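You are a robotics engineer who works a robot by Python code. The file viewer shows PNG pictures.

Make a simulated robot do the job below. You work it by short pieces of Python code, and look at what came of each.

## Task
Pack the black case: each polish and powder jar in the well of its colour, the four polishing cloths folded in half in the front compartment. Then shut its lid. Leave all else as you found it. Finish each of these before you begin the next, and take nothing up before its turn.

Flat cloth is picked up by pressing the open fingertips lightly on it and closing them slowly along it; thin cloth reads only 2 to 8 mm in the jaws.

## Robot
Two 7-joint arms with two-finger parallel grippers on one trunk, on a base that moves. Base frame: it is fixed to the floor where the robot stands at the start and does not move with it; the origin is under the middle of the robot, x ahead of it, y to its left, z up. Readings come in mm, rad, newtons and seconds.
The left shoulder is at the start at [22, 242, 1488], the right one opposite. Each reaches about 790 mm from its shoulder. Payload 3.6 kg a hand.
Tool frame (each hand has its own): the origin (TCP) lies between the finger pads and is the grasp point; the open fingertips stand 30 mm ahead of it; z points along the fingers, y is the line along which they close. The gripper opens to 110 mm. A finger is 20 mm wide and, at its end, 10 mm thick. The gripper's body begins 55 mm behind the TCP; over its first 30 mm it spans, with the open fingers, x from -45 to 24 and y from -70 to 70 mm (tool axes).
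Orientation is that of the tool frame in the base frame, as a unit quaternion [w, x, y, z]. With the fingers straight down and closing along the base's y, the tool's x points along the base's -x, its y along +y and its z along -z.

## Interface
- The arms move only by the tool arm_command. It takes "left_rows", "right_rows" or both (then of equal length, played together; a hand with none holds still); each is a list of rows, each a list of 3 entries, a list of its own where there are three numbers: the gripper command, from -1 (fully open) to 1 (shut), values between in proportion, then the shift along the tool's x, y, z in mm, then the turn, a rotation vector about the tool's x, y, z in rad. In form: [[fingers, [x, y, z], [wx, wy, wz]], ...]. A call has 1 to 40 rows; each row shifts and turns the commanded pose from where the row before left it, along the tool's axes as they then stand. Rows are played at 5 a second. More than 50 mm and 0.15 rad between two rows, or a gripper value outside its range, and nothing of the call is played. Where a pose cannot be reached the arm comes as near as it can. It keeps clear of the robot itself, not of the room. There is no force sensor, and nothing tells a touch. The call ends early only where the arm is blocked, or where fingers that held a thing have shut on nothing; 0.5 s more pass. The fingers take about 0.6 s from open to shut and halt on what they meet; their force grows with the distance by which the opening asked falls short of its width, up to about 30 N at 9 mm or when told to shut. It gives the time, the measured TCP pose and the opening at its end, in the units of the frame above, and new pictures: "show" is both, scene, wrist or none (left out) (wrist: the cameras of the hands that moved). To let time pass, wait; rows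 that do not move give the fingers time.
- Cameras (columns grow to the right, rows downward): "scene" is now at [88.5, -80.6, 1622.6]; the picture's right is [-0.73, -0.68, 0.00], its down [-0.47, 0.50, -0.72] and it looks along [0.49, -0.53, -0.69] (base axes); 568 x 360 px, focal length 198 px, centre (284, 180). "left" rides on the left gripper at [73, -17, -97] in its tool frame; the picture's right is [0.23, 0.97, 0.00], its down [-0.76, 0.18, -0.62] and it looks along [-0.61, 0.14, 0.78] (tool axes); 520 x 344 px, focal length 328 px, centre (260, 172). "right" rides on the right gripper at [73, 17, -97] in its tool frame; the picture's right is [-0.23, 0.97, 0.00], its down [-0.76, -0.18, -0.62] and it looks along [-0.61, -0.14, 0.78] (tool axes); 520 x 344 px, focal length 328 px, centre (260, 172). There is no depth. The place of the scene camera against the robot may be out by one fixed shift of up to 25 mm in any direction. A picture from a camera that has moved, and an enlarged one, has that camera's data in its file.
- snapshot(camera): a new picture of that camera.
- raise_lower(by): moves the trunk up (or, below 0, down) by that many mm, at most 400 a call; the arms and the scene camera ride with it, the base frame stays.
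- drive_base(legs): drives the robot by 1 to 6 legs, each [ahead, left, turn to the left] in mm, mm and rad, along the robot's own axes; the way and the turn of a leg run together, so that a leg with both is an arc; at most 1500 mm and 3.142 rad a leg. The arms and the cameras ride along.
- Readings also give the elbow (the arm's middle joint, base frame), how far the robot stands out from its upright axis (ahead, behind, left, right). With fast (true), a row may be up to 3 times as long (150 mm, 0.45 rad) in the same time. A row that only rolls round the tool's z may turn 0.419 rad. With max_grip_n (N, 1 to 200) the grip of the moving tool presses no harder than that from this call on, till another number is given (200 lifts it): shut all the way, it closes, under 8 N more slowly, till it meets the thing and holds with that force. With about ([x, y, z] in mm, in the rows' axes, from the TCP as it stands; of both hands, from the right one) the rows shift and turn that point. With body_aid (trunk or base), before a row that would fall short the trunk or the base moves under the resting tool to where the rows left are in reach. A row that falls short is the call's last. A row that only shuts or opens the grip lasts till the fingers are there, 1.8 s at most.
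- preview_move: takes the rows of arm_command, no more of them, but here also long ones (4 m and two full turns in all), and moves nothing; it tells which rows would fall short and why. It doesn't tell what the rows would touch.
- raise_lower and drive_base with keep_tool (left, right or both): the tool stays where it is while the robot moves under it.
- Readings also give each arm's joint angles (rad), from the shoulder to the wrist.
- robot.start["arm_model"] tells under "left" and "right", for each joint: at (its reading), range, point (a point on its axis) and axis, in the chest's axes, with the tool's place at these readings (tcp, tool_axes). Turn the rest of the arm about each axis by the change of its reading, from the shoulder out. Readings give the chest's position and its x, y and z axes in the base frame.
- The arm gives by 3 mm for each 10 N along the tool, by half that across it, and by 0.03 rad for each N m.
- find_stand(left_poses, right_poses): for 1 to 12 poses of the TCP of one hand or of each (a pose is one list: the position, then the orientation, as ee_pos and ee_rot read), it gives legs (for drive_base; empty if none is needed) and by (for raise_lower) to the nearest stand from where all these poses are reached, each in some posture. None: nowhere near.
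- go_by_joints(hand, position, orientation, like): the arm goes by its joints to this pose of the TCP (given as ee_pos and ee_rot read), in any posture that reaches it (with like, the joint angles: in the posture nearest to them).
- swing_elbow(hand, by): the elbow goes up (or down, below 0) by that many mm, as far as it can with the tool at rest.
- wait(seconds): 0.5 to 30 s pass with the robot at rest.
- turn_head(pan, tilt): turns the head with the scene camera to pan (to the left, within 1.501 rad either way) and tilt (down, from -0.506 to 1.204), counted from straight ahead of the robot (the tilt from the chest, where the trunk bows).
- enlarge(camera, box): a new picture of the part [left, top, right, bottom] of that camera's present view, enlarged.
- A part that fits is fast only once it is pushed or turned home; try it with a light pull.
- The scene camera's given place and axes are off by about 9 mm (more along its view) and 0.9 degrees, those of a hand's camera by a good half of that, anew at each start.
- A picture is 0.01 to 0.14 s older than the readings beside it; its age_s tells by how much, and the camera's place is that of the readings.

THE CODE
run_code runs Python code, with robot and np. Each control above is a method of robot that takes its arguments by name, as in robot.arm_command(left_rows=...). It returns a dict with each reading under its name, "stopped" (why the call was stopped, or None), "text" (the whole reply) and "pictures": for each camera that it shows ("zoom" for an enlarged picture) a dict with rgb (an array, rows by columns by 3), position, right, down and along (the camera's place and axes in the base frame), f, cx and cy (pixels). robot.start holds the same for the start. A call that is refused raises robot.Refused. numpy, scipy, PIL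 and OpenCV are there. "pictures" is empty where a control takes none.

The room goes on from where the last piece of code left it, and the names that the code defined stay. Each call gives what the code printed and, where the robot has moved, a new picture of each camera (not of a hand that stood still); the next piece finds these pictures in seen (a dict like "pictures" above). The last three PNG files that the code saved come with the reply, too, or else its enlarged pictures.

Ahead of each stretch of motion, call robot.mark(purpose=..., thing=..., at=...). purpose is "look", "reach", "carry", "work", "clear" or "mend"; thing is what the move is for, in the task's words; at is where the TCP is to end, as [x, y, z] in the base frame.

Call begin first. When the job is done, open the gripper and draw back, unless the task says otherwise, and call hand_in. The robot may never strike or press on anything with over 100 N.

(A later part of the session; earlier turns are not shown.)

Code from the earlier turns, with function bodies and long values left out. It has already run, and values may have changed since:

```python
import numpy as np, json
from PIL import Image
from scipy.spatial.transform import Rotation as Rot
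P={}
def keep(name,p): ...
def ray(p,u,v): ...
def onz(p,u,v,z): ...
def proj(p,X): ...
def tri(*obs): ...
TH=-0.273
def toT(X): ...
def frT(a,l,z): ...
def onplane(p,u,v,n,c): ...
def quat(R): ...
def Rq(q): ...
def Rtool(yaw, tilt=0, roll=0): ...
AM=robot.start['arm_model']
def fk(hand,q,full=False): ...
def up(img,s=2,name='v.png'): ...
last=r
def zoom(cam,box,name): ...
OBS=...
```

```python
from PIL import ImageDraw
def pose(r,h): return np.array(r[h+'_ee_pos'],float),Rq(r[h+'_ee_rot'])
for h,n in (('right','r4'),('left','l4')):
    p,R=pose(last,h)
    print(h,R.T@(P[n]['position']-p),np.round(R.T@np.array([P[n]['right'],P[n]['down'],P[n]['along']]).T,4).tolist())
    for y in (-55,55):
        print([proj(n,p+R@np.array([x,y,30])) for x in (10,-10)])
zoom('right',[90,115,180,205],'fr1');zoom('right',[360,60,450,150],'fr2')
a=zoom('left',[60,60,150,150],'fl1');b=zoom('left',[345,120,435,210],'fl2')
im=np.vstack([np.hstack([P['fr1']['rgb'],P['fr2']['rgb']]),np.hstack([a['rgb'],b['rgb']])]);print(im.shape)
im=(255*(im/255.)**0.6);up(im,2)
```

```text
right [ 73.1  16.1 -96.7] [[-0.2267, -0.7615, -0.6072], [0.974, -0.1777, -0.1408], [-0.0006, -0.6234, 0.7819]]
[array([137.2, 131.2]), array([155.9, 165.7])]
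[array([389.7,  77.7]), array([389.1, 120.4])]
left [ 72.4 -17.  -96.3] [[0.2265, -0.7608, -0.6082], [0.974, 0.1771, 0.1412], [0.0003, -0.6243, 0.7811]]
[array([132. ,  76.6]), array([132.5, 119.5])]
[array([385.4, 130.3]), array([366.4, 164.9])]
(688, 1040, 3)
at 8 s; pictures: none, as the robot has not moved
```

View /workdir/runs/start0/v.png

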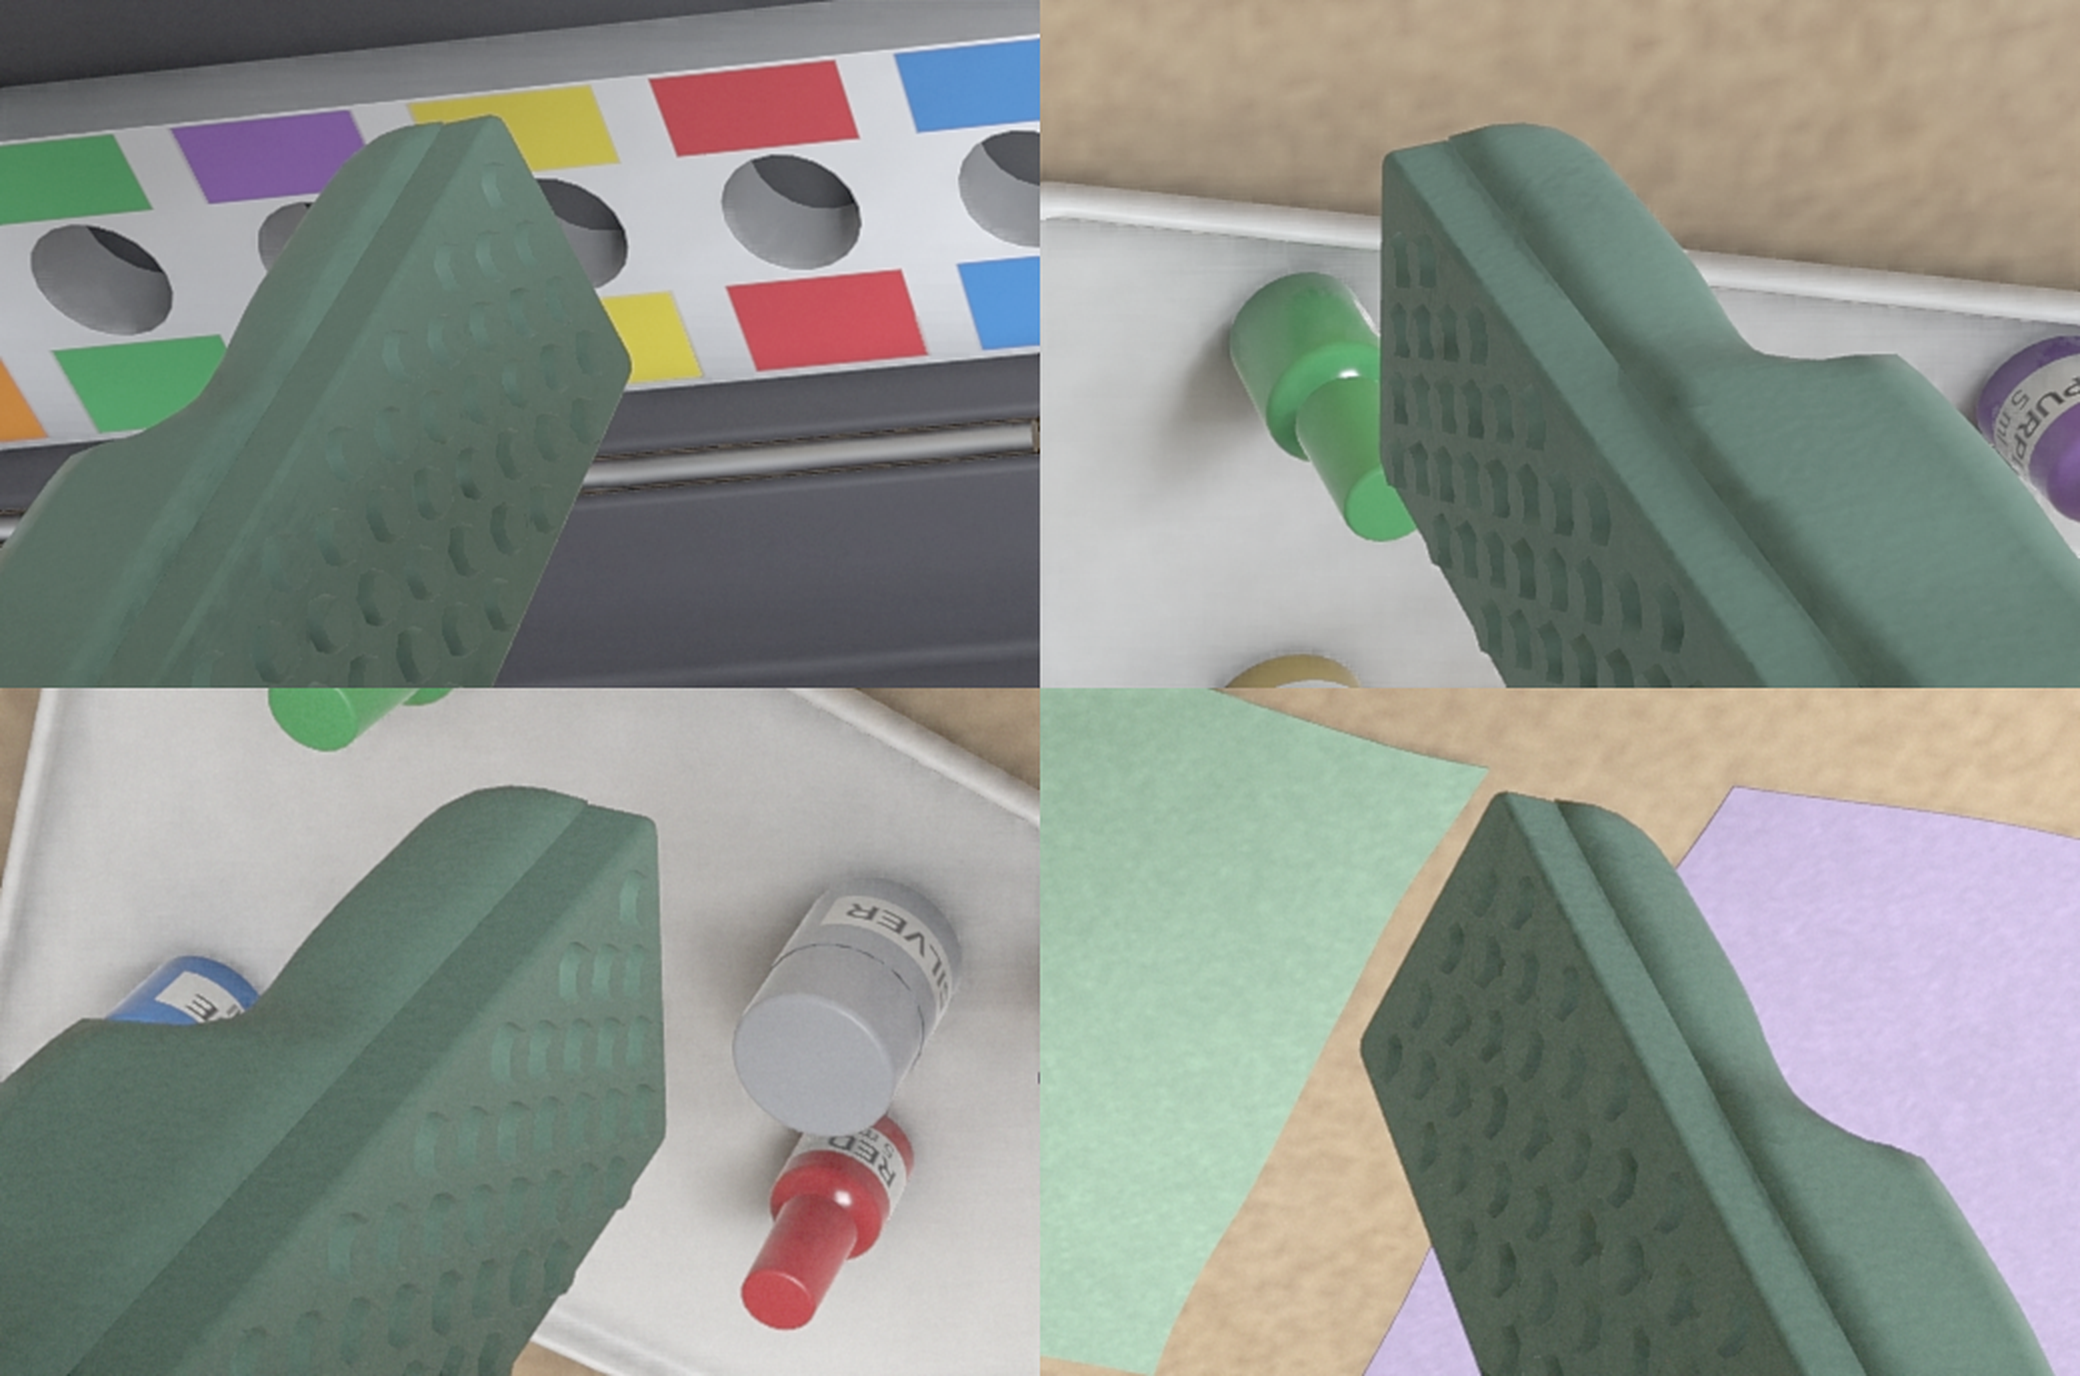

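```python
from scipy.optimize import least_squares
CAM={}
for n in P:
    CAM[n]='right' if n in('s0_right','zr1','zr2','r4','r4a','r4b','r4c','fr1','fr2') else 'left' if n in('s0_left','l4','l4a','fl1','fl2') else 'scene'
CAL={c:np.zeros(6) for c in('scene','left','right')};CAL['shift']=np.zeros(3)
def camM(p):
    M=np.array([p['right'],p['down'],p['along']]).T
    U,_,V=np.linalg.svd(M);return U@V
def cam(n,cal=None):
    cal=cal or CAL;p=P[n];c=cal[CAM[n]]
    if 'M' not in p: p['M']=camM(p)
    M=p['M']
    o=p['position']+M@c[3:]
    if CAM[n]=='scene': o=o+cal['shift']
    return o,M@Rot.from_rotvec(c[:3]).as_matrix(),p
def ray(n,u,v):
    o,M,p=cam(n);d=M@np.array([(u-p['cx'])/p['f'],(v-p['cy'])/p['f'],1]);return o,d/np.linalg.norm(d)
def proj(n,X,cal=None):
    o,M,p=cam(n,cal);c=(np.array(X,float)-o)@M
    return np.stack([p['cx']+p['f']*c[...,0]/c[...,2],p['cy']+p['f']*c[...,1]/c[...,2]],-1)
pr,Rr=pose(last,'right');pl,Rl=pose(last,'left')
FIX=[('fr1',249,57,pr+Rr@[10,-55,30]),('fr1',316,184,pr+Rr@[-10,-55,30]),('fr2',171.5,76,pr+Rr@[10,55,30]),('fr2',170.5,236,pr+Rr@[-10,55,30]),
('fl1',328.5,66,pl+Rl@[10,-55,30]),('fl1',333,227,pl+Rl@[-10,-55,30]),('fl2',230,50.5,pl+Rl@[10,55,30]),('fl2',159.5,180,pl+Rl@[-10,55,30])]
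OBS['w_purple']=[('zr1',34,238),('z3',270,198)]
OBS['w_yellow']=[('zr1',91,246)]
OBS['w_green'].append(('fr1',51,139.5));OBS['w_red'].append(('fr1',395.5,106))
GROUP={'cap':['green','blue','red','purple','orange','yellow'],'jar':['gold','silver'],'well':['w_gold','w_blue','w_red','w_yellow','w_purple','w_green','w_orange','w_silver'],
 'tray':['tray1','tray2','tray3','tray4'],'table':['wh1','wh2','wh4','gr1','gr2','gr3','la1','la2','pi1']}
def BA(verbose=True):
    names=list(OBS);gz={k:g for g,ks in GROUP.items() for k in ks};gs=list(GROUP)
    z0=dict(cap=852,jar=843,well=825,tray=802,table=795)
    x0=[0.]*21+[z0[g] for g in gs]
    for k in names:
        X=onz(*OBS[k][0],z0[gz[k]]);x0+=list(X[:2])
    x0=np.array(x0)
    def un(x):
        cal=dict(scene=x[0:6]*[.01,.01,.01,1,1,1],left=x[6:12]*[.01,.01,.01,1,1,1],right=x[12:18]*[.01,.01,.01,1,1,1],shift=x[18:21])
        z=dict(zip(gs,x[21:21+len(gs)]));o=21+len(gs)
        X={k:np.array([x[o+2*i],x[o+2*i+1],z[gz[k]]]) for i,k in enumerate(names)}
        return cal,z,X
    def res(x,det=False):
        cal,z,X=un(x);R=[];D=[]
        for k in names:
            for n,u,v in OBS[k]:
                d=np.linalg.norm(X[k]-P[n]['position']);e=(proj(n,X[k],cal)-[u,v])*d/P[n]['f']
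                s=np.hypot(1.0,0.7*d/P[n]['f']);R+=list(e/s);D.append((k,n,e))
        for n,u,v,Y in FIX:
            d=np.linalg.norm(Y-P[n]['position']);e=(proj(n,Y,cal)-[u,v])*d/P[n]['f'];R+=list(e/0.6);D.append(('fix',n,e))
        R+=list(x[0:3]/0.9)+list(x[3:6]/6)+list(x[6:9]/0.55)+list(x[9:12]/3.5)+list(x[12:15]/.55)+list(x[15:18]/3.5)+list(x[18:21]/10)
        return D if det else np.array(R)
    s=least_squares(res,x0,loss='soft_l1');cal,z,X=un(s.x)
    if verbose:
        print('cost',s.cost,'cal',s.x[:21].round(2).tolist());print(z)
        for k,n,e in res(s.x,True):
            if np.linalg.norm(e)>2.5 or k=='fix': print('  ',k,n,e)
    return cal,z,X
CAL,Z,X=BA()
for k in X: print(k,X[k],toT(X[k]))
```

```text
cost 39.811893777896756 cal [0.06, -1.1, -0.16, -0.26, -0.69, 4.3, -0.82, -1.13, -0.98, 4.35, -2.2, 2.79, -0.33, 0.48, -1.46, 2.46, -0.22, -1.33, 4.04, -8.29, 1.62]
{'cap': np.float64(857.8997887076732), 'jar': np.float64(849.8547844091894), 'well': np.float64(819.0855738377713), 'tray': np.float64(804.0889155190697), 'table': np.float64(798.0555496292607)}
   green zr2 [0.3 2.8]
   tray4 l4a [ 1.6 -3.1]
   tray4 s4b [ 0.7 -2.5]
   wh2 z4 [-1.  -2.3]
   gr2 s0_left [3.3 1.2]
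   pi1 s0_left [ 1.2 -2.3]
   pi1 s4 [-1.2 -3.9]
   fix fr1 [-0.2 -0.4]
   fix fr1 [0.2 0.2]
   fix fr2 [0.1 0. ]
   fix fr2 [-0.1  0.2]
   fix fl1 [ 0.1 -0.4]
   fix fl1 [0.2 0.2]
   fix fl2 [ 0.2 -0.2]
   fix fl2 [-0.2  0.3]
green [ 593.6 -415.8  857.9] [ 683.7 -240.3  857.9]
blue [ 671.4 -493.7  857.9] [ 779.6 -294.4  857.9]
gold [ 671.4 -440.9  849.9] [ 765.4 -243.6  849.9]
silver [ 664.4 -356.5  849.9] [ 735.9 -164.1  849.9]
red [ 708.  -372.8  857.9] [ 782.2 -168.1  857.9]
purple [ 666.1 -306.6  857.9] [ 724.1 -115.7  857.9]
orange [ 716.7 -285.1  857.9] [767.  -81.4 857.9]
yellow [ 788.5 -334.4  857.9] [ 849.5 -109.4  857.9]
w_silver [ 435.  -867.2  819.1] [ 652.7 -717.8  819.1]
w_orange [ 451.1 -828.5  819.1] [ 657.8 -676.2  819.1]
w_green [ 466.9 -789.3  819.1] [ 662.4 -634.2  819.1]
w_red [ 514.1 -671.1  819.1] [ 676.  -507.6  819.1]
w_blue [ 529.5 -631.5  819.1] [ 680.1 -465.4  819.1]
w_gold [ 545.1 -591.9  819.1] [ 684.5 -423.   819.1]
w_purple [ 481.1 -750.   819.1] [ 665.5 -592.5  819.1]
tray4 [ 547.6 -451.   804.1] [ 648.9 -286.7  804.1]
tray3 [ 683.3 -545.3  804.1] [ 805.  -340.9  804.1]
tray1 [ 705.3 -226.8  804.1] [740.4 -28.2 804.1]
tray2 [ 840.3 -317.8  804.1] [894.9 -79.4 804.1]
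wh1 [ 635.9 -176.6  798.1] [660.    1.4 798.1]
wh4 [689.7   0.7 798.1] [664.  186.6 798.1]
wh2 [ 457.4 -124.3  798.1] [474.    3.6 798.1]
gr1 [ 691.1 -186.1  798.1] [715.7   7.1 798.1]
gr2 [744.6  -8.6 798.1] [719.4 192.5 798.1]
gr3 [ 863.8 -235.   798.1] [895.2   6.6 798.1]
la1 [750.1  44.  798.1] [710.5 244.6 798.1]
la2 [805.5 222.8 798.1] [715.6 431.8 798.1]
pi1 [695.7  54.9 798.1] [655.1 240.5 798.1]
w_yellow [ 496.9 -710.6  819.1] [ 670.1 -550.3  819.1]
at 8 s; pictures: none, as the robot has not moved
```

```python
CH=-0.380
nC=np.array([np.cos(CH),np.sin(CH),0]);tC=np.array([-np.sin(CH),np.cos(CH),0])
OC=(X['w_gold']+X['w_silver'])/2*[1,1,0]
def toC(Y): Y=np.array(Y,float)-OC; return np.array([Y@nC,Y@tC,Y[2]])
def frC(a,l,z): return OC+a*nC+l*tC+np.array([0,0,z])
zw=819.5
d=lambda n,a,b,z:np.linalg.norm(onz(n,*a,z)-onz(n,*b,z))
print('well blue',d('r4b',(232,144),(299,149),zw),d('r4b',(262,119),(269,174),zw),'gold',d('r4b',(337,134),(427,137),zw),d('r4b',(379,97),(385,172),zw))
print('jar top',d('r4c',(167,232),(218,228),850),'cap',d('r4c',(95,272),(120,270),858),'body',d('r4c',(78,232),(116,228),830))
print('plate',[toC(onz('r4b',u,v,zw)) for u,v in[(441,56),(462,209)]],[toC(onz('r4a',u,v,zw)) for u,v in[(73,292),(0,142)]])
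print('rack base',toC(onz('r4b',437,29,802)))
for nm,o in dict(FLtop=[('s4a',222,333),('zr1',283,90)],FRtop=[('s4a',438,245),('z3',434,240),('z7',396,299)],BLtop=[('s4a',141,205),('r4b',477,236),('zr1',293,312)],
   lidBL=[('s4a',145,193),('r4b',478,260),('zr1',290,325)],lidTL=[('s4a',137,82),('z3',113,85),('z7',168,68)],lidTLb=[('s4a',125,59),('z3',99,66),('z7',159,48)],lidTR=[('z3',349,15),('z7',429,56)],FLbot=[('s4a',216,345),('zr1',296,64),('z7',155,328)]).items():
    Y,e=tri(*o);print(nm,toC(Y),e)
def overlay(n,pts,s=2,name='v.png',gamma=0.7):
    im=Image.fromarray((255*(P[n]['rgb']/255.)**gamma).astype(np.uint8));im=im.resize((im.width*s,im.height*s),Image.LANCZOS);dr=ImageDraw.Draw(im)
    for L in pts:
        uv=(proj(n,np.array(L))+0.0)*s
        if uv.ndim==1: dr.ellipse([uv[0]-2,uv[1]-2,uv[0]+2,uv[1]+2],outline=(255,0,255))
        else: dr.line([tuple(a) for a in uv],fill=(255,0,255),width=1)
    if name: im.save(name)
    return im
def circ(c,r,n=33): t=np.linspace(0,2*np.pi,n);return np.array(c)+np.stack([r*np.cos(t),r*np.sin(t),0*t],1)
def bottle(c,zb=800): return [circ([c[0],c[1],zb],11),circ([c[0],c[1],zb+28],11),circ([c[0],c[1],zb+34],6.5),circ([c[0],c[1],zb+58],6.5)]
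overlay('s4b',bottle(X['green'])+bottle(X['blue'])+[circ(X['gold'],15),circ(X['gold']-[0,0,50],15)],name='a.png')
overlay('s4a',[],name='b.png',gamma=0.5)
overlay('r4',[],name='c.png',gamma=0.5)
```

```text
well blue 24.025465471476636 23.460445055208524 gold 32.18916075477861 31.532366908564196
jar top 28.727618060896873 cap 14.478038466697651 body 22.85036036732038
plate [array([-28.8, 173.7, 819.5]), array([ 35.7, 172.8, 819.5])] [array([  35.1, -175.4,  819.5]), array([ -28.9, -162.7,  819.5])]
rack base [-30.2 172.  802. ]
FLtop [-174.7  179.8  842. ] [2.6, 2.6]
FRtop [-167.  -176.2  833. ] [0.3, 1.8, 1.5]
BLtop [ 37.  178.8 830.1] [3.8, 3.3, 1.3]
lidBL [ 38.9 177.  846.2] [3.7, 1.7, 3.0]
lidTL [  90.3  179.4 1034.1] [5.2, 1.1, 4.7]
lidTLb [ 136.   178.9 1033. ] [0.6, 0.7, 1.1]
lidTR [  94.9 -184.8 1032.1] [0.9, 0.9]
FLbot [-174.5  179.3  805.8] [2.3, 2.2, 0.7]
at 8 s; pictures: a.png, b.png, c.png
```

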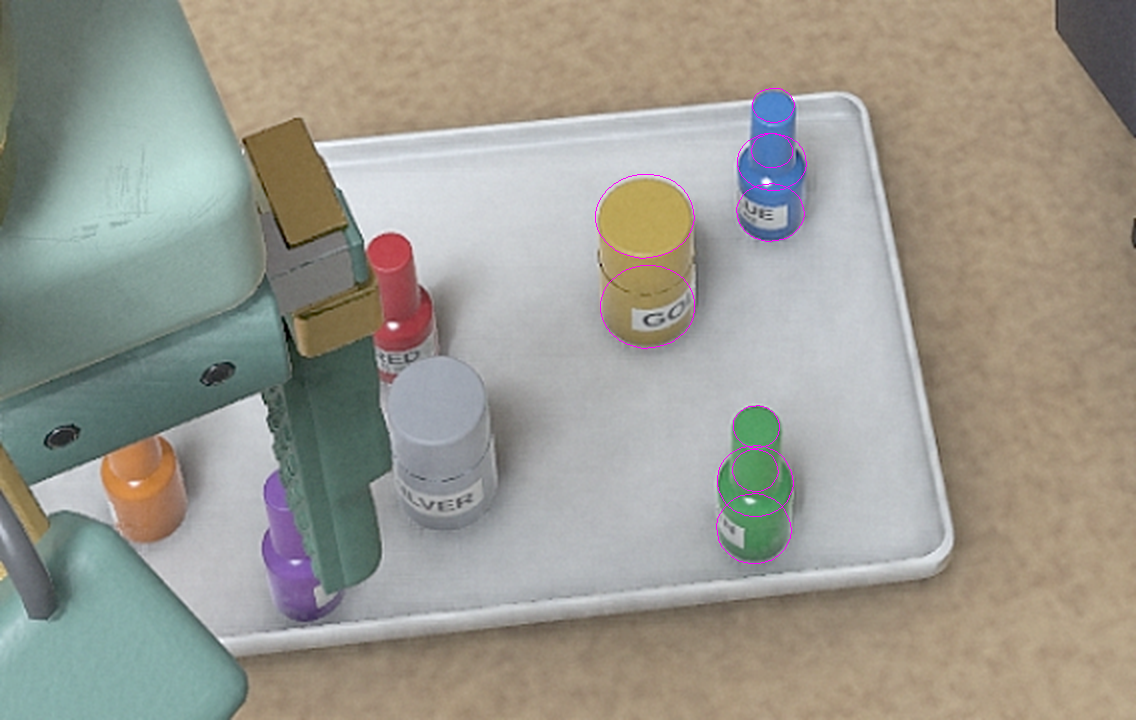

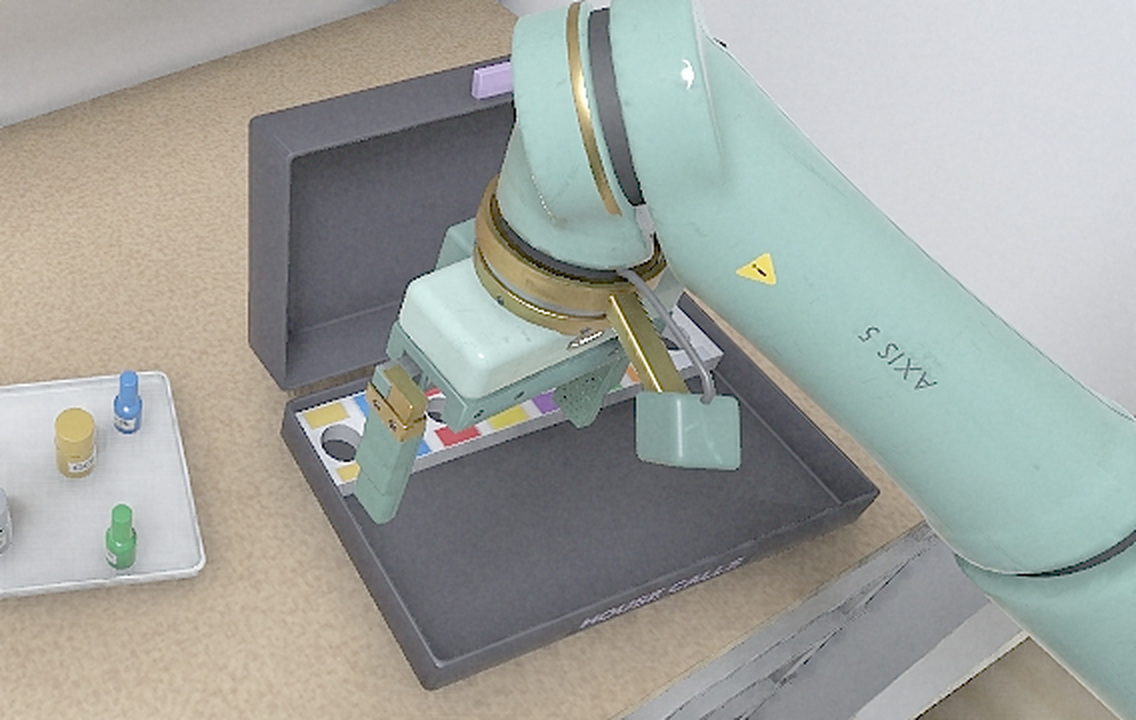

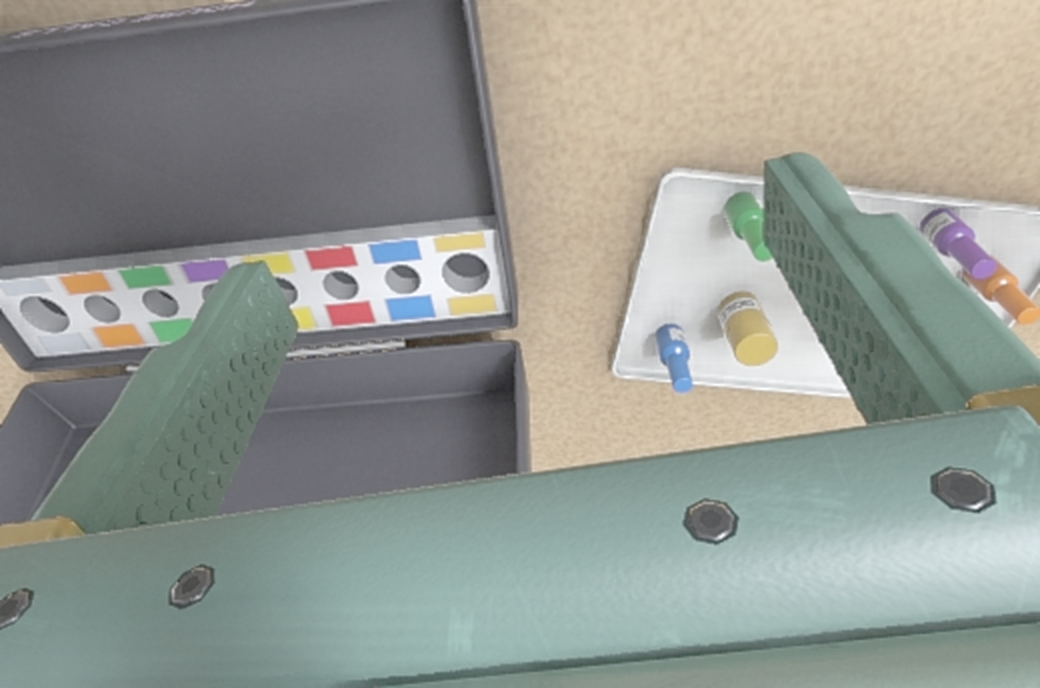

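```python
from scipy.spatial.transform import Slerp
def gcmd(w): return float(np.clip(1-2*w/110,-1,1))
GRIP={'left':-1.0,'right':-1.0}
def dense(start,wps,rad=30):
    # start=(p,R); wps=[(p,R,g[,corner radius])]; corners rounded; returns samples
    ps=[np.array(start[0],float)]+[np.array(w[0],float) for w in wps]
    Rs=Rot.from_matrix([start[1]]+[w[1] for w in wps]);gs=[start[2]]+[w[2] for w in wps]
    n=len(wps);t=np.linspace(0,n,n*200+1);pp=np.array([np.interp(t,range(n+1),[p[i] for p in ps]) for i in range(3)]).T
    for k in range(1,n):
        r=wps[k-1][3] if len(wps[k-1])>3 else rad
        L0=np.linalg.norm(ps[k]-ps[k-1]);L1=np.linalg.norm(ps[k+1]-ps[k])
        if r<=0 or L0<1 or L1<1: continue
        f0=min(r/L0,0.5);f1=min(r/L1,0.5);A=ps[k]+(ps[k-1]-ps[k])*f0;B=ps[k]+(ps[k+1]-ps[k])*f1
        m=(t>=k-f0)&(t<=k+f1);s=((t[m]-(k-f0))/(f0+f1))[:,None]
        pp[m]=(1-s)**2*A+2*s*(1-s)*ps[k]+s**2*B
    return t,pp,Slerp(range(n+1),Rs)(t),np.interp(t,range(n+1),gs)
def cost(pp,RR,vmax,wmax):
    dp=np.linalg.norm(np.diff(pp,axis=0),axis=1);dr=(RR[:-1].inv()*RR[1:]).magnitude()
    return np.concatenate([[0],np.cumsum(np.maximum(np.maximum(dp/vmax,dr/wmax),1e-5))])
def prof(L,N=None):
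    if N is None:
        N=1
        while sum(min(1,(i+1)/2.5,(N-i)/3) for i in range(N))<L: N+=1
    v=np.array([min(1,(i+1)/2.5,(N-i)/3) for i in range(N)]);return np.cumsum(v)/v.sum()
def torows(p,R,samples):
    rows=[]
    for p2,R2,g in samples:
        rows.append([round(float(g),4),[float(x) for x in R.T@(p2-p)],[float(x) for x in Rot.from_matrix(R.T@R2).as_rotvec()]]);p,R=p2,R2
    return rows
def plan(h,wps,vmax=46,wmax=0.14,N=None,start=None):
    p,R=pose(last,h) if start is None else start[:2]
    g0=GRIP[h] if start is None else start[2]
    t,pp,RR,gg=dense((p,R,g0),wps);c=cost(pp,RR,vmax,wmax);s=prof(c[-1],N)*c[-1]
    ti=np.clip(np.interp(s,c,t),0,t[-1]);sl=Slerp(t,RR)(ti)
    return [(np.array([np.interp(x,t,pp[:,i]) for i in range(3)]),sl[j].as_matrix(),np.interp(x,t,gg)) for j,x in enumerate(ti)]
def brief(r):
    for h in('left','right'):
        print(h,'T',toT(r[h+'_ee_pos']),'w',r[h+'_width'],'elb',toT(r[h+'_elbow']),np.round(r[h+'_joint angles'],2).tolist())
    print('t',r['clock'],'stopped',r['stopped'],'chest',r['chest position'])
    for l in r['text'].split('\n'):
        if not any(l.startswith(k) for k in('clock','left_','right_','trunk travel','robot x','stands','chest','head')): print('>>',l)
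def play(S,preview=False,quiet=False,**kw):
    global last
    args={h+'_rows':torows(*pose(last,h),s) for h,s in S.items()}
    if preview:
        r=robot.preview_move(**args);print(len(list(S.values())[0]),'rows:',r['text']);return r
    r=robot.arm_command(**args,**kw);last=r
    for h,s in S.items(): GRIP[h]=s[-1][2]
    if not quiet or r['stopped']: brief(r)
    return r
def move(left=None,right=None,vmax=46,wmax=0.14,preview=False,**kw):
    W={h:w for h,w in(('left',left),('right',right)) if w}
    N=max(len(plan(h,w,vmax,wmax)) for h,w in W.items())
    return play({h:plan(h,w,vmax,wmax,N) for h,w in W.items()},preview,**kw)
TILT=0.35
def tcp_for(G,R,ahead=20): return np.array(G,float)-R[:,2]*ahead
Rg=Rtool(CH,TILT)
Gg=np.array([X['green'][0],X['green'][1],848])
W0=dict(right=[(tcp_for(Gg,Rg)-Rg[:,2]*45+[0,0,20+185],Rg,gcmd(44))],left=[(frT(540,330,1185),Rtool(TH,0.3),-1)])
move(**W0,preview=True)
print(W0['right'][0][0],W0['left'][0][0])
```

```text
10 rows: every row is in reach
[ 572.9 -407.5 1114.1] [ 609.   172.2 1185. ]
at 8 s; pictures: scene
```

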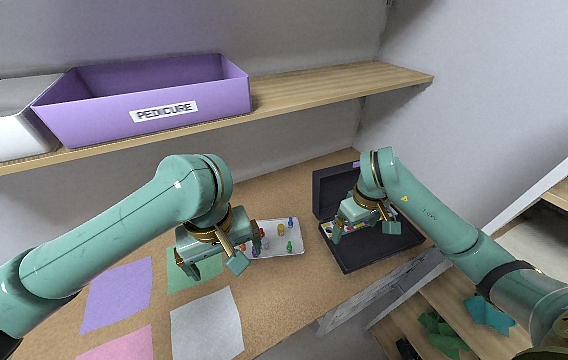

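```python
def plane_of(n,a,b):
    o,d1=ray(n,*a);_,d2=ray(n,*b);m=np.cross(d1,d2);m/=np.linalg.norm(m);return m,m@o
A=[plane_of('z6',(333,119),(228,358)),plane_of('s4',(568,158),(440,272)),plane_of('s1',(568,45),(428,155))]
for z in (900,1200,1400):
    M=np.array([a[0][:2] for a in A]);b=np.array([a[1]-a[0][2]*z for a in A]);xy=np.linalg.lstsq(M,b,rcond=None)[0];print(toT([*xy,z]),M@xy-b)
for o in [(282,258),(250,326)]:
    for o2 in [(540,196),(419,289)]:
        Y,e=tri(('z6',*o),('s4',*o2));print(o,o2,toT(Y),e)
print(toT(onz('s4',368,329,0)), toT(last['right_elbow']))
print('shelf',[ (toT(a[0]),a[1]) for a in [tri(('z6',224,132),('s4',433,76)),tri(('z6',163,110),('s4',376,60))]])
```

```text
[ 373.2 -580.2  900. ] [-0.1 -0.   0.1]
[ 384.5 -605.7 1200. ] [-1.  -0.   1.1]
[ 392.1 -622.7 1400. ] [-1.7 -0.   1.7]
(282, 258) (540, 196) [ 372.6 -616.6 1237.7] [0.7, 0.7]
(282, 258) (419, 289) [ 284.1 -212.5 1435.8] [101.2, 101.2]
(250, 326) (540, 196) [ 321.  -423.8 1292.7] [58.9, 58.9]
(250, 326) (419, 289) [ 328.  -387.8 1179.7] [77.0, 77.0]
[ 375.5 -644.6    0. ] [ 299.4 -464.6 1162.9]
shelf [(array([ 857.1, -943.8, 1290.3]), [0.7, 0.7]), (array([1138.6, -925. , 1295.2]), [0.1, 0.1])]
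at 8 s; pictures: none, as the robot has not moved
```

```python
robot.mark(purpose='reach',thing='green polish',at=[573,-408,929])
r=move(**W0,show='right' if False else 'wrist');keep('r5',r['pictures']['right']);CAM['r5']='right';keep('l5',r['pictures']['left']);CAM['l5']='left'
last=robot.raise_lower(by=-185);brief(last);print(last['chest axes'],last['stands out'])
```

```text
left T [ 540.5  329.6 1185. ] w 110.0 elb [ 290.1  544.4 1367. ] [0.56, 1.51, -0.58, 2.47, 1.76, -1.68, 1.46]
right T [ 662.3 -238.5 1114.1] w 44.1 elb [ 392.6 -349.3 1126. ] [0.44, 0.35, -0.33, 2.05, 2.4, 2.64, 2.61]
t 10.8 stopped None chest [219.0, -68.9, 1385.8]
>> left joints allow a turn about the tool's z of: [4.363, -1.396]
>> right joints allow a turn about the tool's z of: [1.047, -6.109]
left T [551.  330.3 979.4] w 110.0 elb [ 317.6  545.8 1196.8] [0.43, 1.58, -0.45, 2.51, 1.73, -1.6, 1.45]
right T [ 661.8 -238.7  929.4] w 44.1 elb [ 404.6 -346.8  925. ] [0.45, 0.34, -0.29, 2.2, 2.17, 2.86, 2.41]
t 13.6 stopped None chest [255.7, -79.1, 1201.3]
>> the left hand was carried 10.0 mm aside
[[0.9531, -0.2711, -0.1348], [0.2736, 0.9618, -0.0002], [0.1297, -0.0367, 0.9909]] [470.0, 300.0, 620.0, 400.0]
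at 14 s; pictures: scene, right, left
```

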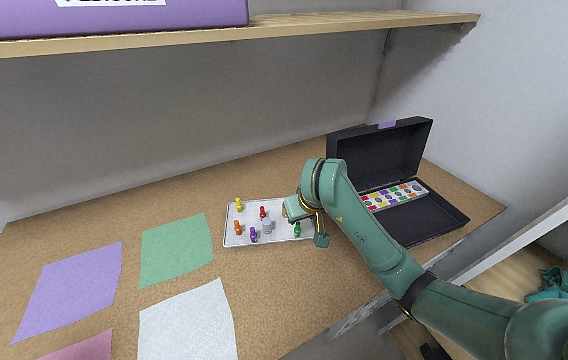

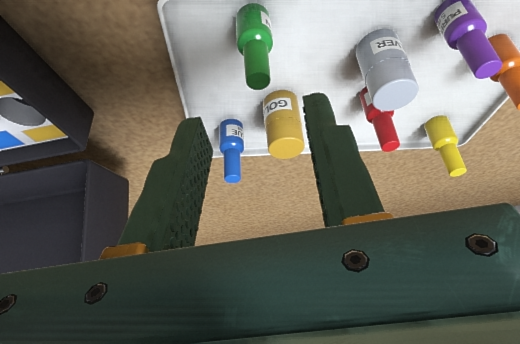

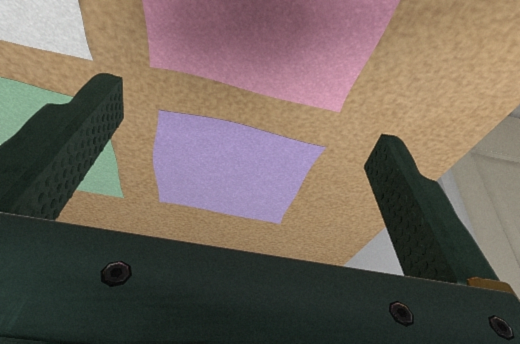

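```python
keep('r6',seen['right']);CAM['r6']='right';keep('l6',seen['left']);CAM['l6']='left';keep('s6',seen['scene']);CAM['s6']='scene'
def chest(r=None):
    r=r or last;return np.array(r['chest position'],float),np.array(r['chest axes'],float).T
def fkw(h,q,ch=None):
    c,Rc=ch or chest();T,A,pts=fk(h,q,True);return c+Rc@T,Rc@A,[c+Rc@p for p in pts]
def jac(h,q,ch):
    T,A,_=fkw(h,q,ch);J=np.zeros((6,7))
    for i in range(7):
        q2=np.array(q,float);q2[i]+=1e-4;T2,A2,_=fkw(h,q2,ch);J[:3,i]=(T2-T)/1e-4/300;J[3:,i]=Rot.from_matrix(A2@A.T).as_rotvec()/1e-4
    return T,A,J
def ikstep(h,q,p,R,ch=None,it=8,null=None):
    ch=ch or chest();q=np.array(q,float)
    for _ in range(it):
        T,A,J=jac(h,q,ch);e=np.concatenate([(p-T)/300,Rot.from_matrix(R@A.T).as_rotvec()])
        q=q+J.T@np.linalg.solve(J@J.T+1e-5*np.eye(6),e)
    return q
def nullmove(h,q,ds,ch=None):
    ch=ch or chest();T,A,J=jac(h,q,ch);n=np.linalg.svd(J)[2][-1]
    z0=fkw(h,q,ch)[2][3][2];z1=fkw(h,q+n*0.01,ch)[2][3][2]
    if z1<z0:n=-n
    return ikstep(h,q+n*ds,T,A,ch,2)
ch4=(np.array([218.6,-68.6,1385.7]),np.array([[0.9615,-0.2735,-0.0278],[0.2736,0.9619,-0.0001],[0.0268,-0.0075,0.9996]]).T)
for h,q0,ps in (('right',[0.129,0.764,-0.056,2.19,2.751,2.866,2.363],(pr,Rr,-1)),('left',[1.157,0.099,-1.236,1.813,2.18,-2.501,2.552],(pl,Rl,-1))):
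    q=q0
    for p,R,g in plan(h,W0[h],start=ps): q=ikstep(h,q,p,R,ch4)
    print(h,np.round(q,2).tolist(),toT(fkw(h,q,ch4)[2][3]))
q=np.array(last['right_joint angles']);print(fkw('right',q)[0],last['right_ee_pos'])
def rackd(pts):
    c=np.array([375,-610]);best=1e9
    for a,b in((pts[1],pts[3]),(pts[3],pts[5])):
        for s in np.linspace(0,1,20):
            Y=toT(a+(b-a)*s)[:2];best=min(best,np.linalg.norm(np.maximum(Y-c,0)))
    return best
for k in range(14):
    for _ in range(3): q=nullmove('right',q,0.1)
    e=toT(fkw('right',q)[2][3]);q2=q
    p0,R0_=fkw('right',q)[:2]
    for p,R,g in plan('right',[(tcp_for([*X['w_silver'][:2],850],Rg),Rg,0)],start=(p0,R0_,0)): q2=ikstep('right',q2,p,R)
    pts=fkw('right',q2)[2]
    print(e,np.round(q,2).tolist(),'->',toT(pts[3]),np.round(q2,2).tolist(),round(rackd(pts)))
```

```text
right [0.44, 0.35, -0.32, 2.05, 2.4, 2.63, 2.61] [ 391.3 -347.1 1124.9]
left [0.12, 1.22, -0.02, 2.47, 1.89, -2.1, 1.56] [ 290.2  527.  1280. ]
[ 572.4 -408.4  930.1] [572.9, -408.3, 929.4]
[ 408.3 -367.8  936.2] [0.48, 0.42, -0.35, 2.2, 2.35, 2.75, 2.6] -> [ 408.8 -478.5 1024.8] [0.64, 0.77, 0.64, 0.88, 3.02, 1.81, 1.78] 106
[ 413.4 -389.1  949.4] [0.51, 0.5, -0.42, 2.2, 2.52, 2.64, 2.79] -> [ 393.8 -489.9 1030.4] [0.58, 0.83, 0.51, 0.88, 3.22, 1.76, 1.88] 92
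[ 419.3 -410.   965.6] [0.56, 0.58, -0.5, 2.2, 2.69, 2.53, 2.98] -> [ 380.1 -501.8 1039.9] [0.53, 0.91, 0.36, 0.88, 3.43, 1.68, 1.99] 79
[ 426.1 -429.7  984.8] [0.62, 0.67, -0.59, 2.2, 2.85, 2.41, 3.15] -> [ 368.3 -513.9 1053.6] [0.48, 0.99, 0.2, 0.88, 3.65, 1.58, 2.09] 66
[ 433.5 -447.5 1006.8] [0.7, 0.75, -0.7, 2.2, 3.0, 2.29, 3.32] -> [ 359.1 -525.9 1072.2] [0.47, 1.09, -0.0, 0.88, 3.89, 1.46, 2.19] 55
[ 441.5 -462.8 1031. ] [0.8, 0.82, -0.83, 2.2, 3.14, 2.17, 3.48] -> [ 354.4 -536.4 1095. ] [0.5, 1.19, -0.27, 0.88, 4.16, 1.33, 2.27] 46
[ 449.6 -474.9 1056.5] [0.92, 0.88, -0.98, 2.2, 3.26, 2.06, 3.62] -> [ 354.8 -542.9 1115.4] [0.6, 1.27, -0.56, 0.88, 4.38, 1.21, 2.32] 42
[ 457.7 -483.6 1082.5] [1.05, 0.93, -1.14, 2.2, 3.37, 1.94, 3.75] -> [ 358.  -546.5 1132.6] [0.78, 1.33, -0.9, 0.88, 4.58, 1.12, 2.34] 42
[ 465.6 -489.1 1108.4] [1.2, 0.96, -1.32, 2.2, 3.47, 1.84, 3.87] -> [ 361.7 -547.9 1144.3] [0.97, 1.35, -1.19, 0.88, 4.72, 1.06, 2.35] 42
[ 473.3 -491.6 1134.1] [1.36, 0.98, -1.5, 2.2, 3.55, 1.73, 3.98] -> [ 365.6 -548.4 1153.4] [1.16, 1.36, -1.46, 0.88, 4.83, 1.01, 2.34] 44
[ 480.8 -491.2 1160. ] [1.53, 0.97, -1.69, 2.2, 3.63, 1.62, 4.08] -> [ 369.7 -548.4 1161.4] [1.33, 1.36, -1.72, 0.88, 4.94, 0.96, 2.33] 46
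[ 488.4 -487.8 1186.7] [1.69, 0.95, -1.88, 2.2, 3.7, 1.51, 4.18] -> [ 374.5 -547.9 1169.1] [1.5, 1.35, -1.96, 0.88, 5.05, 0.92, 2.32] 49
[ 496.1 -480.8 1214.6] [1.85, 0.91, -2.07, 2.2, 3.77, 1.4, 4.29] -> [ 380.1 -546.9 1176.9] [1.65, 1.33, -2.2, 0.88, 5.18, 0.88, 2.29] 52
[ 504.1 -469.3 1244.2] [1.99, 0.85, -2.25, 2.21, 3.84, 1.27, 4.4] -> [ 386.7 -545.2 1184.6] [1.78, 1.31, -2.41, 0.88, 5.31, 0.84, 2.26] 57
at 14 s; pictures: none, as the robot has not moved
```

```python
def rotm(ax,a):
    x,y,z=ax;c,s=np.cos(a),np.sin(a);C=1-c
    return np.array([[c+x*x*C,x*y*C-z*s,x*z*C+y*s],[y*x*C+z*s,c+y*y*C,y*z*C-x*s],[z*x*C-y*s,z*y*C+x*s,c+z*z*C]])
MD={h:dict(p=np.array(AM[h]['point']),a=np.array([np.array(a)/np.linalg.norm(a) for a in AM[h]['axis']]),at=np.array(AM[h]['at']),tcp=np.array(AM[h]['tcp']),A=np.array(AM[h]['tool_axes']).T,lim=np.array(AM[h]['range'])) for h in AM}
def fkj(h,q,ch):
    m=MD[h];t,R=ch[0].copy(),ch[1].copy();pts=np.zeros((7,3));ax=np.zeros((7,3))
    for i in range(7):
        p=m['p'][i];pts[i]=R@p+t;ax[i]=R@m['a'][i];Ri=rotm(m['a'][i],q[i]-m['at'][i]);t=t+R@(p-Ri@p);R=R@Ri
    T=R@m['tcp']+t
    return T,R@m['A'],pts,ax
def fkw(h,q,ch=None): return fkj(h,q,ch or chest())[:3]
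def jac(h,q,ch):
    T,A,pts,ax=fkj(h,q,ch);return T,A,np.vstack([np.cross(ax,T-pts).T/300,ax.T])
def logR(M):
    v=np.array([M[2,1]-M[1,2],M[0,2]-M[2,0],M[1,0]-M[0,1]])/2;s=np.linalg.norm(v);c=(np.trace(M)-1)/2
    return v if s<1e-9 else v/s*np.arctan2(s,c)
def iksolve(h,q,p,R,ch,it=60):
    q=np.array(q,float);lim=MD[h]['lim']
    for _ in range(it):
        T,A,J=jac(h,q,ch);e=np.concatenate([(p-T)/300,logR(R@A.T)])
        if np.linalg.norm(e)<2e-3: return q
        dq=J.T@np.linalg.solve(J@J.T+2e-3*np.eye(6),e);q=np.clip(q+dq*min(1,0.5/np.abs(dq).max()),lim[:,0],lim[:,1])
    return None
def margin(h,q): lim=MD[h]['lim'];return float(np.minimum(q-lim[:,0],lim[:,1]-q).min())
rng=np.random.default_rng(0)
def sols(h,p,R,ch=None,n=120):
    ch=ch or chest();lim=MD[h]['lim'];out=[]
    for _ in range(n):
        q=iksolve(h,rng.uniform(lim[:,0],lim[:,1]),p,R,ch)
        if q is not None and all(np.abs(q-o).max()>0.3 for o in out): out.append(q)
    return sorted(out,key=lambda q:(np.sign(q[5]),np.sign(q[4]),fkw(h,q,ch)[2][3][2]))
for k in ('green','yellow','w_gold','w_silver'):
    print(k)
    for q in sols('right',tcp_for([*X[k][:2],850],Rg),Rg):
        pts=fkw('right',q)[2];print('  ',np.round(q,2).tolist(),toT(pts[3]),'m',round(margin('right',q),2),'rack',round(rackd(pts)))
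```

```text
green
   [0.31, 0.1, -0.13, 2.06, 0.95, -2.4, 1.16] [ 368.  -276.2  897.8] m 0.46 rack 334
   [0.31, -0.3, 0.15, 2.06, 0.53, -2.29, 0.65] [ 367.5 -161.8  909.2] m 0.1 rack 361
   [0.58, 0.69, -0.7, 2.06, 1.25, -2.04, 1.61] [ 414.7 -434.   981.4] m 0.46 rack 180
   [1.0, 0.9, -1.24, 2.06, 1.28, -1.72, 1.75] [ 456.1 -475.9 1066. ] m 0.46 rack 157
   [1.49, 0.91, -1.84, 2.06, 1.27, -1.41, 1.86] [ 493.1 -477.8 1145.2] m 0.46 rack 177
   [1.79, 0.81, -2.21, 2.06, 1.24, -1.19, 1.94] [ 518.1 -459.4 1200.8] m 0.35 rack 208
   [2.04, 0.6, -2.57, 2.06, 1.17, -0.9, 2.08] [ 544.5 -414.3 1262.4] m 0.0 rack 256
   [-1.09, 2.56, 0.55, 2.06, 1.16, -0.87, 2.1] [ 546.7 -408.5 1267.8] m 0.01 rack 262
   [1.08, 0.91, -1.34, 2.06, -2.86, 1.66, -2.38] [ 462.7 -478.5 1079.7] m 0.0 rack 158
   [1.44, 0.91, -1.77, 2.06, -2.7, 1.45, -2.13] [ 489.2 -479.1 1136.7] m 0.16 rack 174
   [1.93, 0.71, -2.41, 2.06, -2.49, 1.04, -1.69] [ 532.4 -439.4 1233.8] m 0.16 rack 231
   [-1.08, 2.57, 0.54, 2.06, -2.44, 0.86, -1.49] [ 547.1 -407.3 1269.1] m 0.0 rack 263
   [0.3, -0.18, 0.07, 2.06, 2.06, 2.35, 2.21] [ 365.2 -194.4  900.7] m 0.22 rack 361
   [0.42, 0.47, -0.42, 2.06, 2.71, 2.25, 3.0] [ 389.8 -379.1  933.5] m 0.0 rack 231
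yellow
   [0.83, -0.4, 0.12, 1.15, 0.11, -1.8, 0.73] [ 494.3 -130.8  996.7] m 0.0 rack 361
   [0.94, 0.02, -0.59, 1.15, 0.83, -1.88, 1.22] [ 527.2 -238.5  999.2] m 0.42 rack 361
   [1.08, 0.16, -0.94, 1.15, 1.09, -1.76, 1.37] [ 548.3 -277.4 1029.8] m 0.56 rack 349
   [1.49, 0.26, -1.72, 1.15, 1.5, -1.34, 1.51] [ 586.2 -303.7 1127.4] m 0.67 rack 339
   [1.88, 0.01, -2.57, 1.15, 2.06, -0.73, 1.37] [ 597.7 -236.6 1229.5] m 0.0 rack 361
   [1.22, 0.24, -1.22, 1.15, -2.86, 1.63, -2.66] [ 564.2 -296.5 1062.7] m 0.0 rack 341
   [1.46, 0.27, -1.66, 1.15, -2.44, 1.37, -2.41] [ 584.2 -304.5 1120.2] m 0.42 rack 339
   [1.7, 0.18, -2.14, 1.15, -1.98, 1.05, -2.21] [ 597.1 -283.2 1182.5] m 0.43 rack 349
   [1.88, 0.01, -2.57, 1.15, -1.46, 0.73, -2.15] [ 597.7 -236.5 1229.6] m 0.0 rack 361
   [0.85, -0.2, -0.22, 1.15, 2.4, 1.89, 2.91] [ 506.5 -182.3  986.4] m 0.09 rack 361
   [0.83, -0.4, 0.11, 1.15, 2.12, 1.8, 2.74] [ 494.3 -130.8  996.7] m 0.0 rack 361
w_gold
   [1.77, -0.33, 2.16, 1.9, -0.69, -1.2, -1.38] [ 589.9 -172.1 1202.7] m 0.07 rack 307
   [1.98, -0.15, 2.42, 1.9, -0.86, -0.9, -1.65] [ 591.9 -221.4 1261.5] m 0.14 rack 307
   [0.4, 0.09, 0.48, 1.9, 0.97, -2.35, 0.53] [ 392.  -291.4  907.1] m 0.49 rack 286
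   [0.55, -0.13, 0.69, 1.9, 0.69, -2.33, 0.22] [ 431.1 -228.1  922. ] m 0.27 rack 306
   [0.81, -0.35, 1.03, 1.9, 0.25, -2.13, -0.26] [ 487.1 -165.2  973.6] m 0.05 rack 307
   [0.28, 0.99, -0.24, 1.9, 1.33, -1.66, 1.02] [ 338.5 -506.5 1028.6] m 0.61 rack 103
   [0.64, 1.26, -0.81, 1.9, 1.35, -1.33, 1.1] [ 358.2 -539.5 1106.9] m 0.61 rack 70
   [0.93, 1.31, -1.17, 1.9, 1.35, -1.22, 1.13] [ 367.9 -544.  1132.9] m 0.61 rack 66
   [1.32, 1.33, -1.63, 1.9, 1.35, -1.11, 1.16] [ 379.5 -545.2 1159.1] m 0.61 rack 65
   [-1.15, 1.91, 0.7, 1.9, 1.33, -0.87, 1.23] [ 408.2 -537.1 1212. ] m 0.0 rack 80
   [2.08, 1.19, -2.57, 1.9, 1.32, -0.81, 1.25] [ 416.2 -532.7 1224.4] m 0.0 rack 88
   [-0.84, 2.3, 0.09, 1.9, 1.14, -0.41, 1.51] [ 474.3 -481.1 1292.8] m 0.27 rack 163
   [-0.84, 2.53, -0.1, 1.9, 0.53, -0.19, 2.19] [ 512.2 -429.9 1318.3] m 0.03 rack 226
   [0.34, 1.09, -0.38, 1.9, -2.71, 1.55, -3.0] [ 343.3 -520.7 1054.1] m 0.0 rack 89
   [0.59, 1.24, -0.76, 1.9, -2.55, 1.35, -2.81] [ 356.5 -538.3 1101.8] m 0.2 rack 72
   [1.05, 1.32, -1.31, 1.9, -2.44, 1.18, -2.65] [ 371.5 -544.8 1141.8] m 0.35 rack 65
   [1.53, 1.32, -1.87, 1.9, -2.36, 1.05, -2.53] [ 386.  -544.6 1172.5] m 0.47 rack 66
   [1.94, 1.25, -2.37, 1.9, -2.28, 0.9, -2.4] [ 404.1 -539.  1205.8] m 0.2 rack 77
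   [-1.15, 1.91, 0.7, 1.9, -2.27, 0.87, -2.37] [ 408.3 -537.  1212.2] m 0.0 rack 80
   [-0.84, 2.3, 0.09, 1.9, -2.21, 0.41, -1.84] [ 474.3 -481.  1292.9] m 0.27 rack 163
   [-0.84, 2.56, -0.12, 1.9, -2.86, 0.17, -0.85] [ 516.5 -423.1 1320.2] m 0.0 rack 234
   [0.53, -0.11, 0.67, 1.9, 2.13, 2.34, 1.66] [ 427.7 -232.9  919.9] m 0.29 rack 306
   [0.26, 0.47, 0.19, 1.9, 2.86, 2.15, 2.47] [ 349.2 -395.4  929.4] m 0.0 rack 212
   [2.08, -0.02, 2.57, 1.9, 1.84, 0.71, 0.95] [ 585.5 -260.9 1290.6] m 0.0 rack 307
w_silver
   [1.18, 0.52, 1.5, 0.88, -0.14, -1.73, -0.79] [ 507.8 -431.  1073.2] m 0.84 rack 174
   [1.34, 0.53, 1.73, 0.88, -0.49, -1.59, -0.96] [ 521.8 -432.5 1104.8] m 0.83 rack 181
   [1.63, 0.62, 2.16, 0.88, -1.15, -1.26, -1.17] [ 522.2 -451.9 1164.4] m 0.41 rack 179
   [1.86, 0.8, 2.57, 0.88, -1.84, -0.95, -1.2] [ 492.4 -484.6 1205.7] m 0.0 rack 155
   [-1.14, 2.06, -0.02, 0.88, -2.86, -0.74, -0.86] [ 433.3 -525.  1213.8] m 0.0 rack 99
   [0.69, 0.72, 0.74, 0.88, 0.91, -1.85, -0.27] [ 420.7 -470.2 1022.9] m 0.84 rack 116
   [0.85, 0.62, 1.01, 0.88, 0.57, -1.88, -0.42] [ 454.8 -450.2 1028.2] m 0.84 rack 142
   [0.5, 1.19, -0.26, 0.88, 1.76, -1.33, -0.13] [ 354.3 -536.4 1095.1] m 0.84 rack 46
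   [1.37, 1.36, -1.77, 0.88, 2.33, -0.95, -0.31] [ 370.5 -548.4 1163.3] m 0.53 rack 46
   [1.86, 1.28, -2.56, 0.88, 2.71, -0.82, -0.49] [ 392.5 -543.4 1190.6] m 0.0 rack 62
   [0.71, 1.31, -0.78, 0.88, -1.77, 1.15, 2.34] [ 356.3 -545.7 1127.4] m 0.66 rack 41
   [1.11, 1.36, -1.39, 0.88, -1.48, 1.02, 2.34] [ 364.4 -548.4 1151.2] m 0.66 rack 43
   [1.36, 1.36, -1.76, 0.88, -1.32, 0.96, 2.33] [ 370.5 -548.4 1162.7] m 0.67 rack 46
   [1.85, 1.28, -2.55, 0.88, -0.86, 0.82, 2.23] [ 392.1 -543.5 1190.1] m 0.01 rack 61
   [0.7, 0.72, 0.75, 0.88, 2.86, 1.85, 1.7] [ 422.1 -469.4 1022.9] m 0.0 rack 117
   [1.03, 0.55, 1.27, 0.88, 2.19, 1.84, 1.37] [ 486.  -436.7 1047.6] m 0.68 rack 162
   [1.38, 0.54, 1.78, 0.88, 1.66, 1.55, 1.24] [ 523.5 -433.7 1111.7] m 0.79 rack 181
   [1.86, 0.8, 2.57, 0.88, 0.8, 0.95, 1.44] [ 492.4 -484.6 1205.6] m 0.0 rack 155
   [-1.15, 2.12, -0.14, 0.88, 0.09, 0.76, 1.8] [ 445.  -518.3 1216.2] m 0.0 rack 110
at 14 s; pictures: none, as the robot has not moved
```

```python
def zoom(camn,box,name):
    a=robot.enlarge(camera=camn,box=[int(round(b)) for b in box]);CAM[name]=camn;return keep(name,a['pictures']['zoom'])
def snap(camn,name):
    a=robot.snapshot(camera=camn);CAM[name]=camn;return keep(name,a['pictures'][camn])
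def longrows(h,poses):
    return torows(*pose(last,h),[(p,R,0) for p,R in poses])
YAW=dict(green=CH,blue=CH,red=TH,purple=TH+0.1,orange=TH+0.1,yellow=TH+0.1,gold=CH,silver=TH)
seq=[]
for k in ['green','orange','purple','yellow','red','blue','silver','gold']:
    R=Rtool(YAW[k],TILT);G=np.array([*X[k][:2],848]);W=np.array([*X['w_'+k][:2],850])
    seq+=[(tcp_for(G,R),R),(tcp_for(G,R)+[0,0,70],R),(tcp_for(W,Rg)+[0,0,70],Rg),(tcp_for(W,Rg),Rg),(tcp_for(W,Rg)+[0,0,50],Rg)]
print(robot.preview_move(right_rows=longrows('right',seq[:15]))['text'])
zoom('right',[190,0,320,100],'r6a');zoom('right',[200,75,330,195],'r6b');zoom('right',[345,0,520,185],'r6c');zoom('right',[0,60,130,190],'r6d')
zoom('scene',[345,165,435,225],'s6a');zoom('scene',[222,190,312,250],'s6b')
def mosaic(names,cols=2,s=2,gamma=0.7,pts={},name='v.png'):
    ims=[overlay(n,pts.get(n,[]),s,None,gamma) for n in names];w=max(i.width for i in ims);h=max(i.height for i in ims)
    M=Image.new('RGB',(w*cols,h*((len(ims)+cols-1)//cols)))
    for i,im in enumerate(ims): M.paste(im,(w*(i%cols),h*(i//cols)))
    M.save(name)
B=sum([bottle(X[k]) for k in GROUP['cap']],[])
overlay('r6a',B,name='a.png');overlay('r6c',B,name='b.png');overlay('s6a',[circ(X[k],12) for k in GROUP['well']],name='c.png')
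```

```text
every row is in reach
at 14 s; pictures: scene, a.png, b.png, c.png
```

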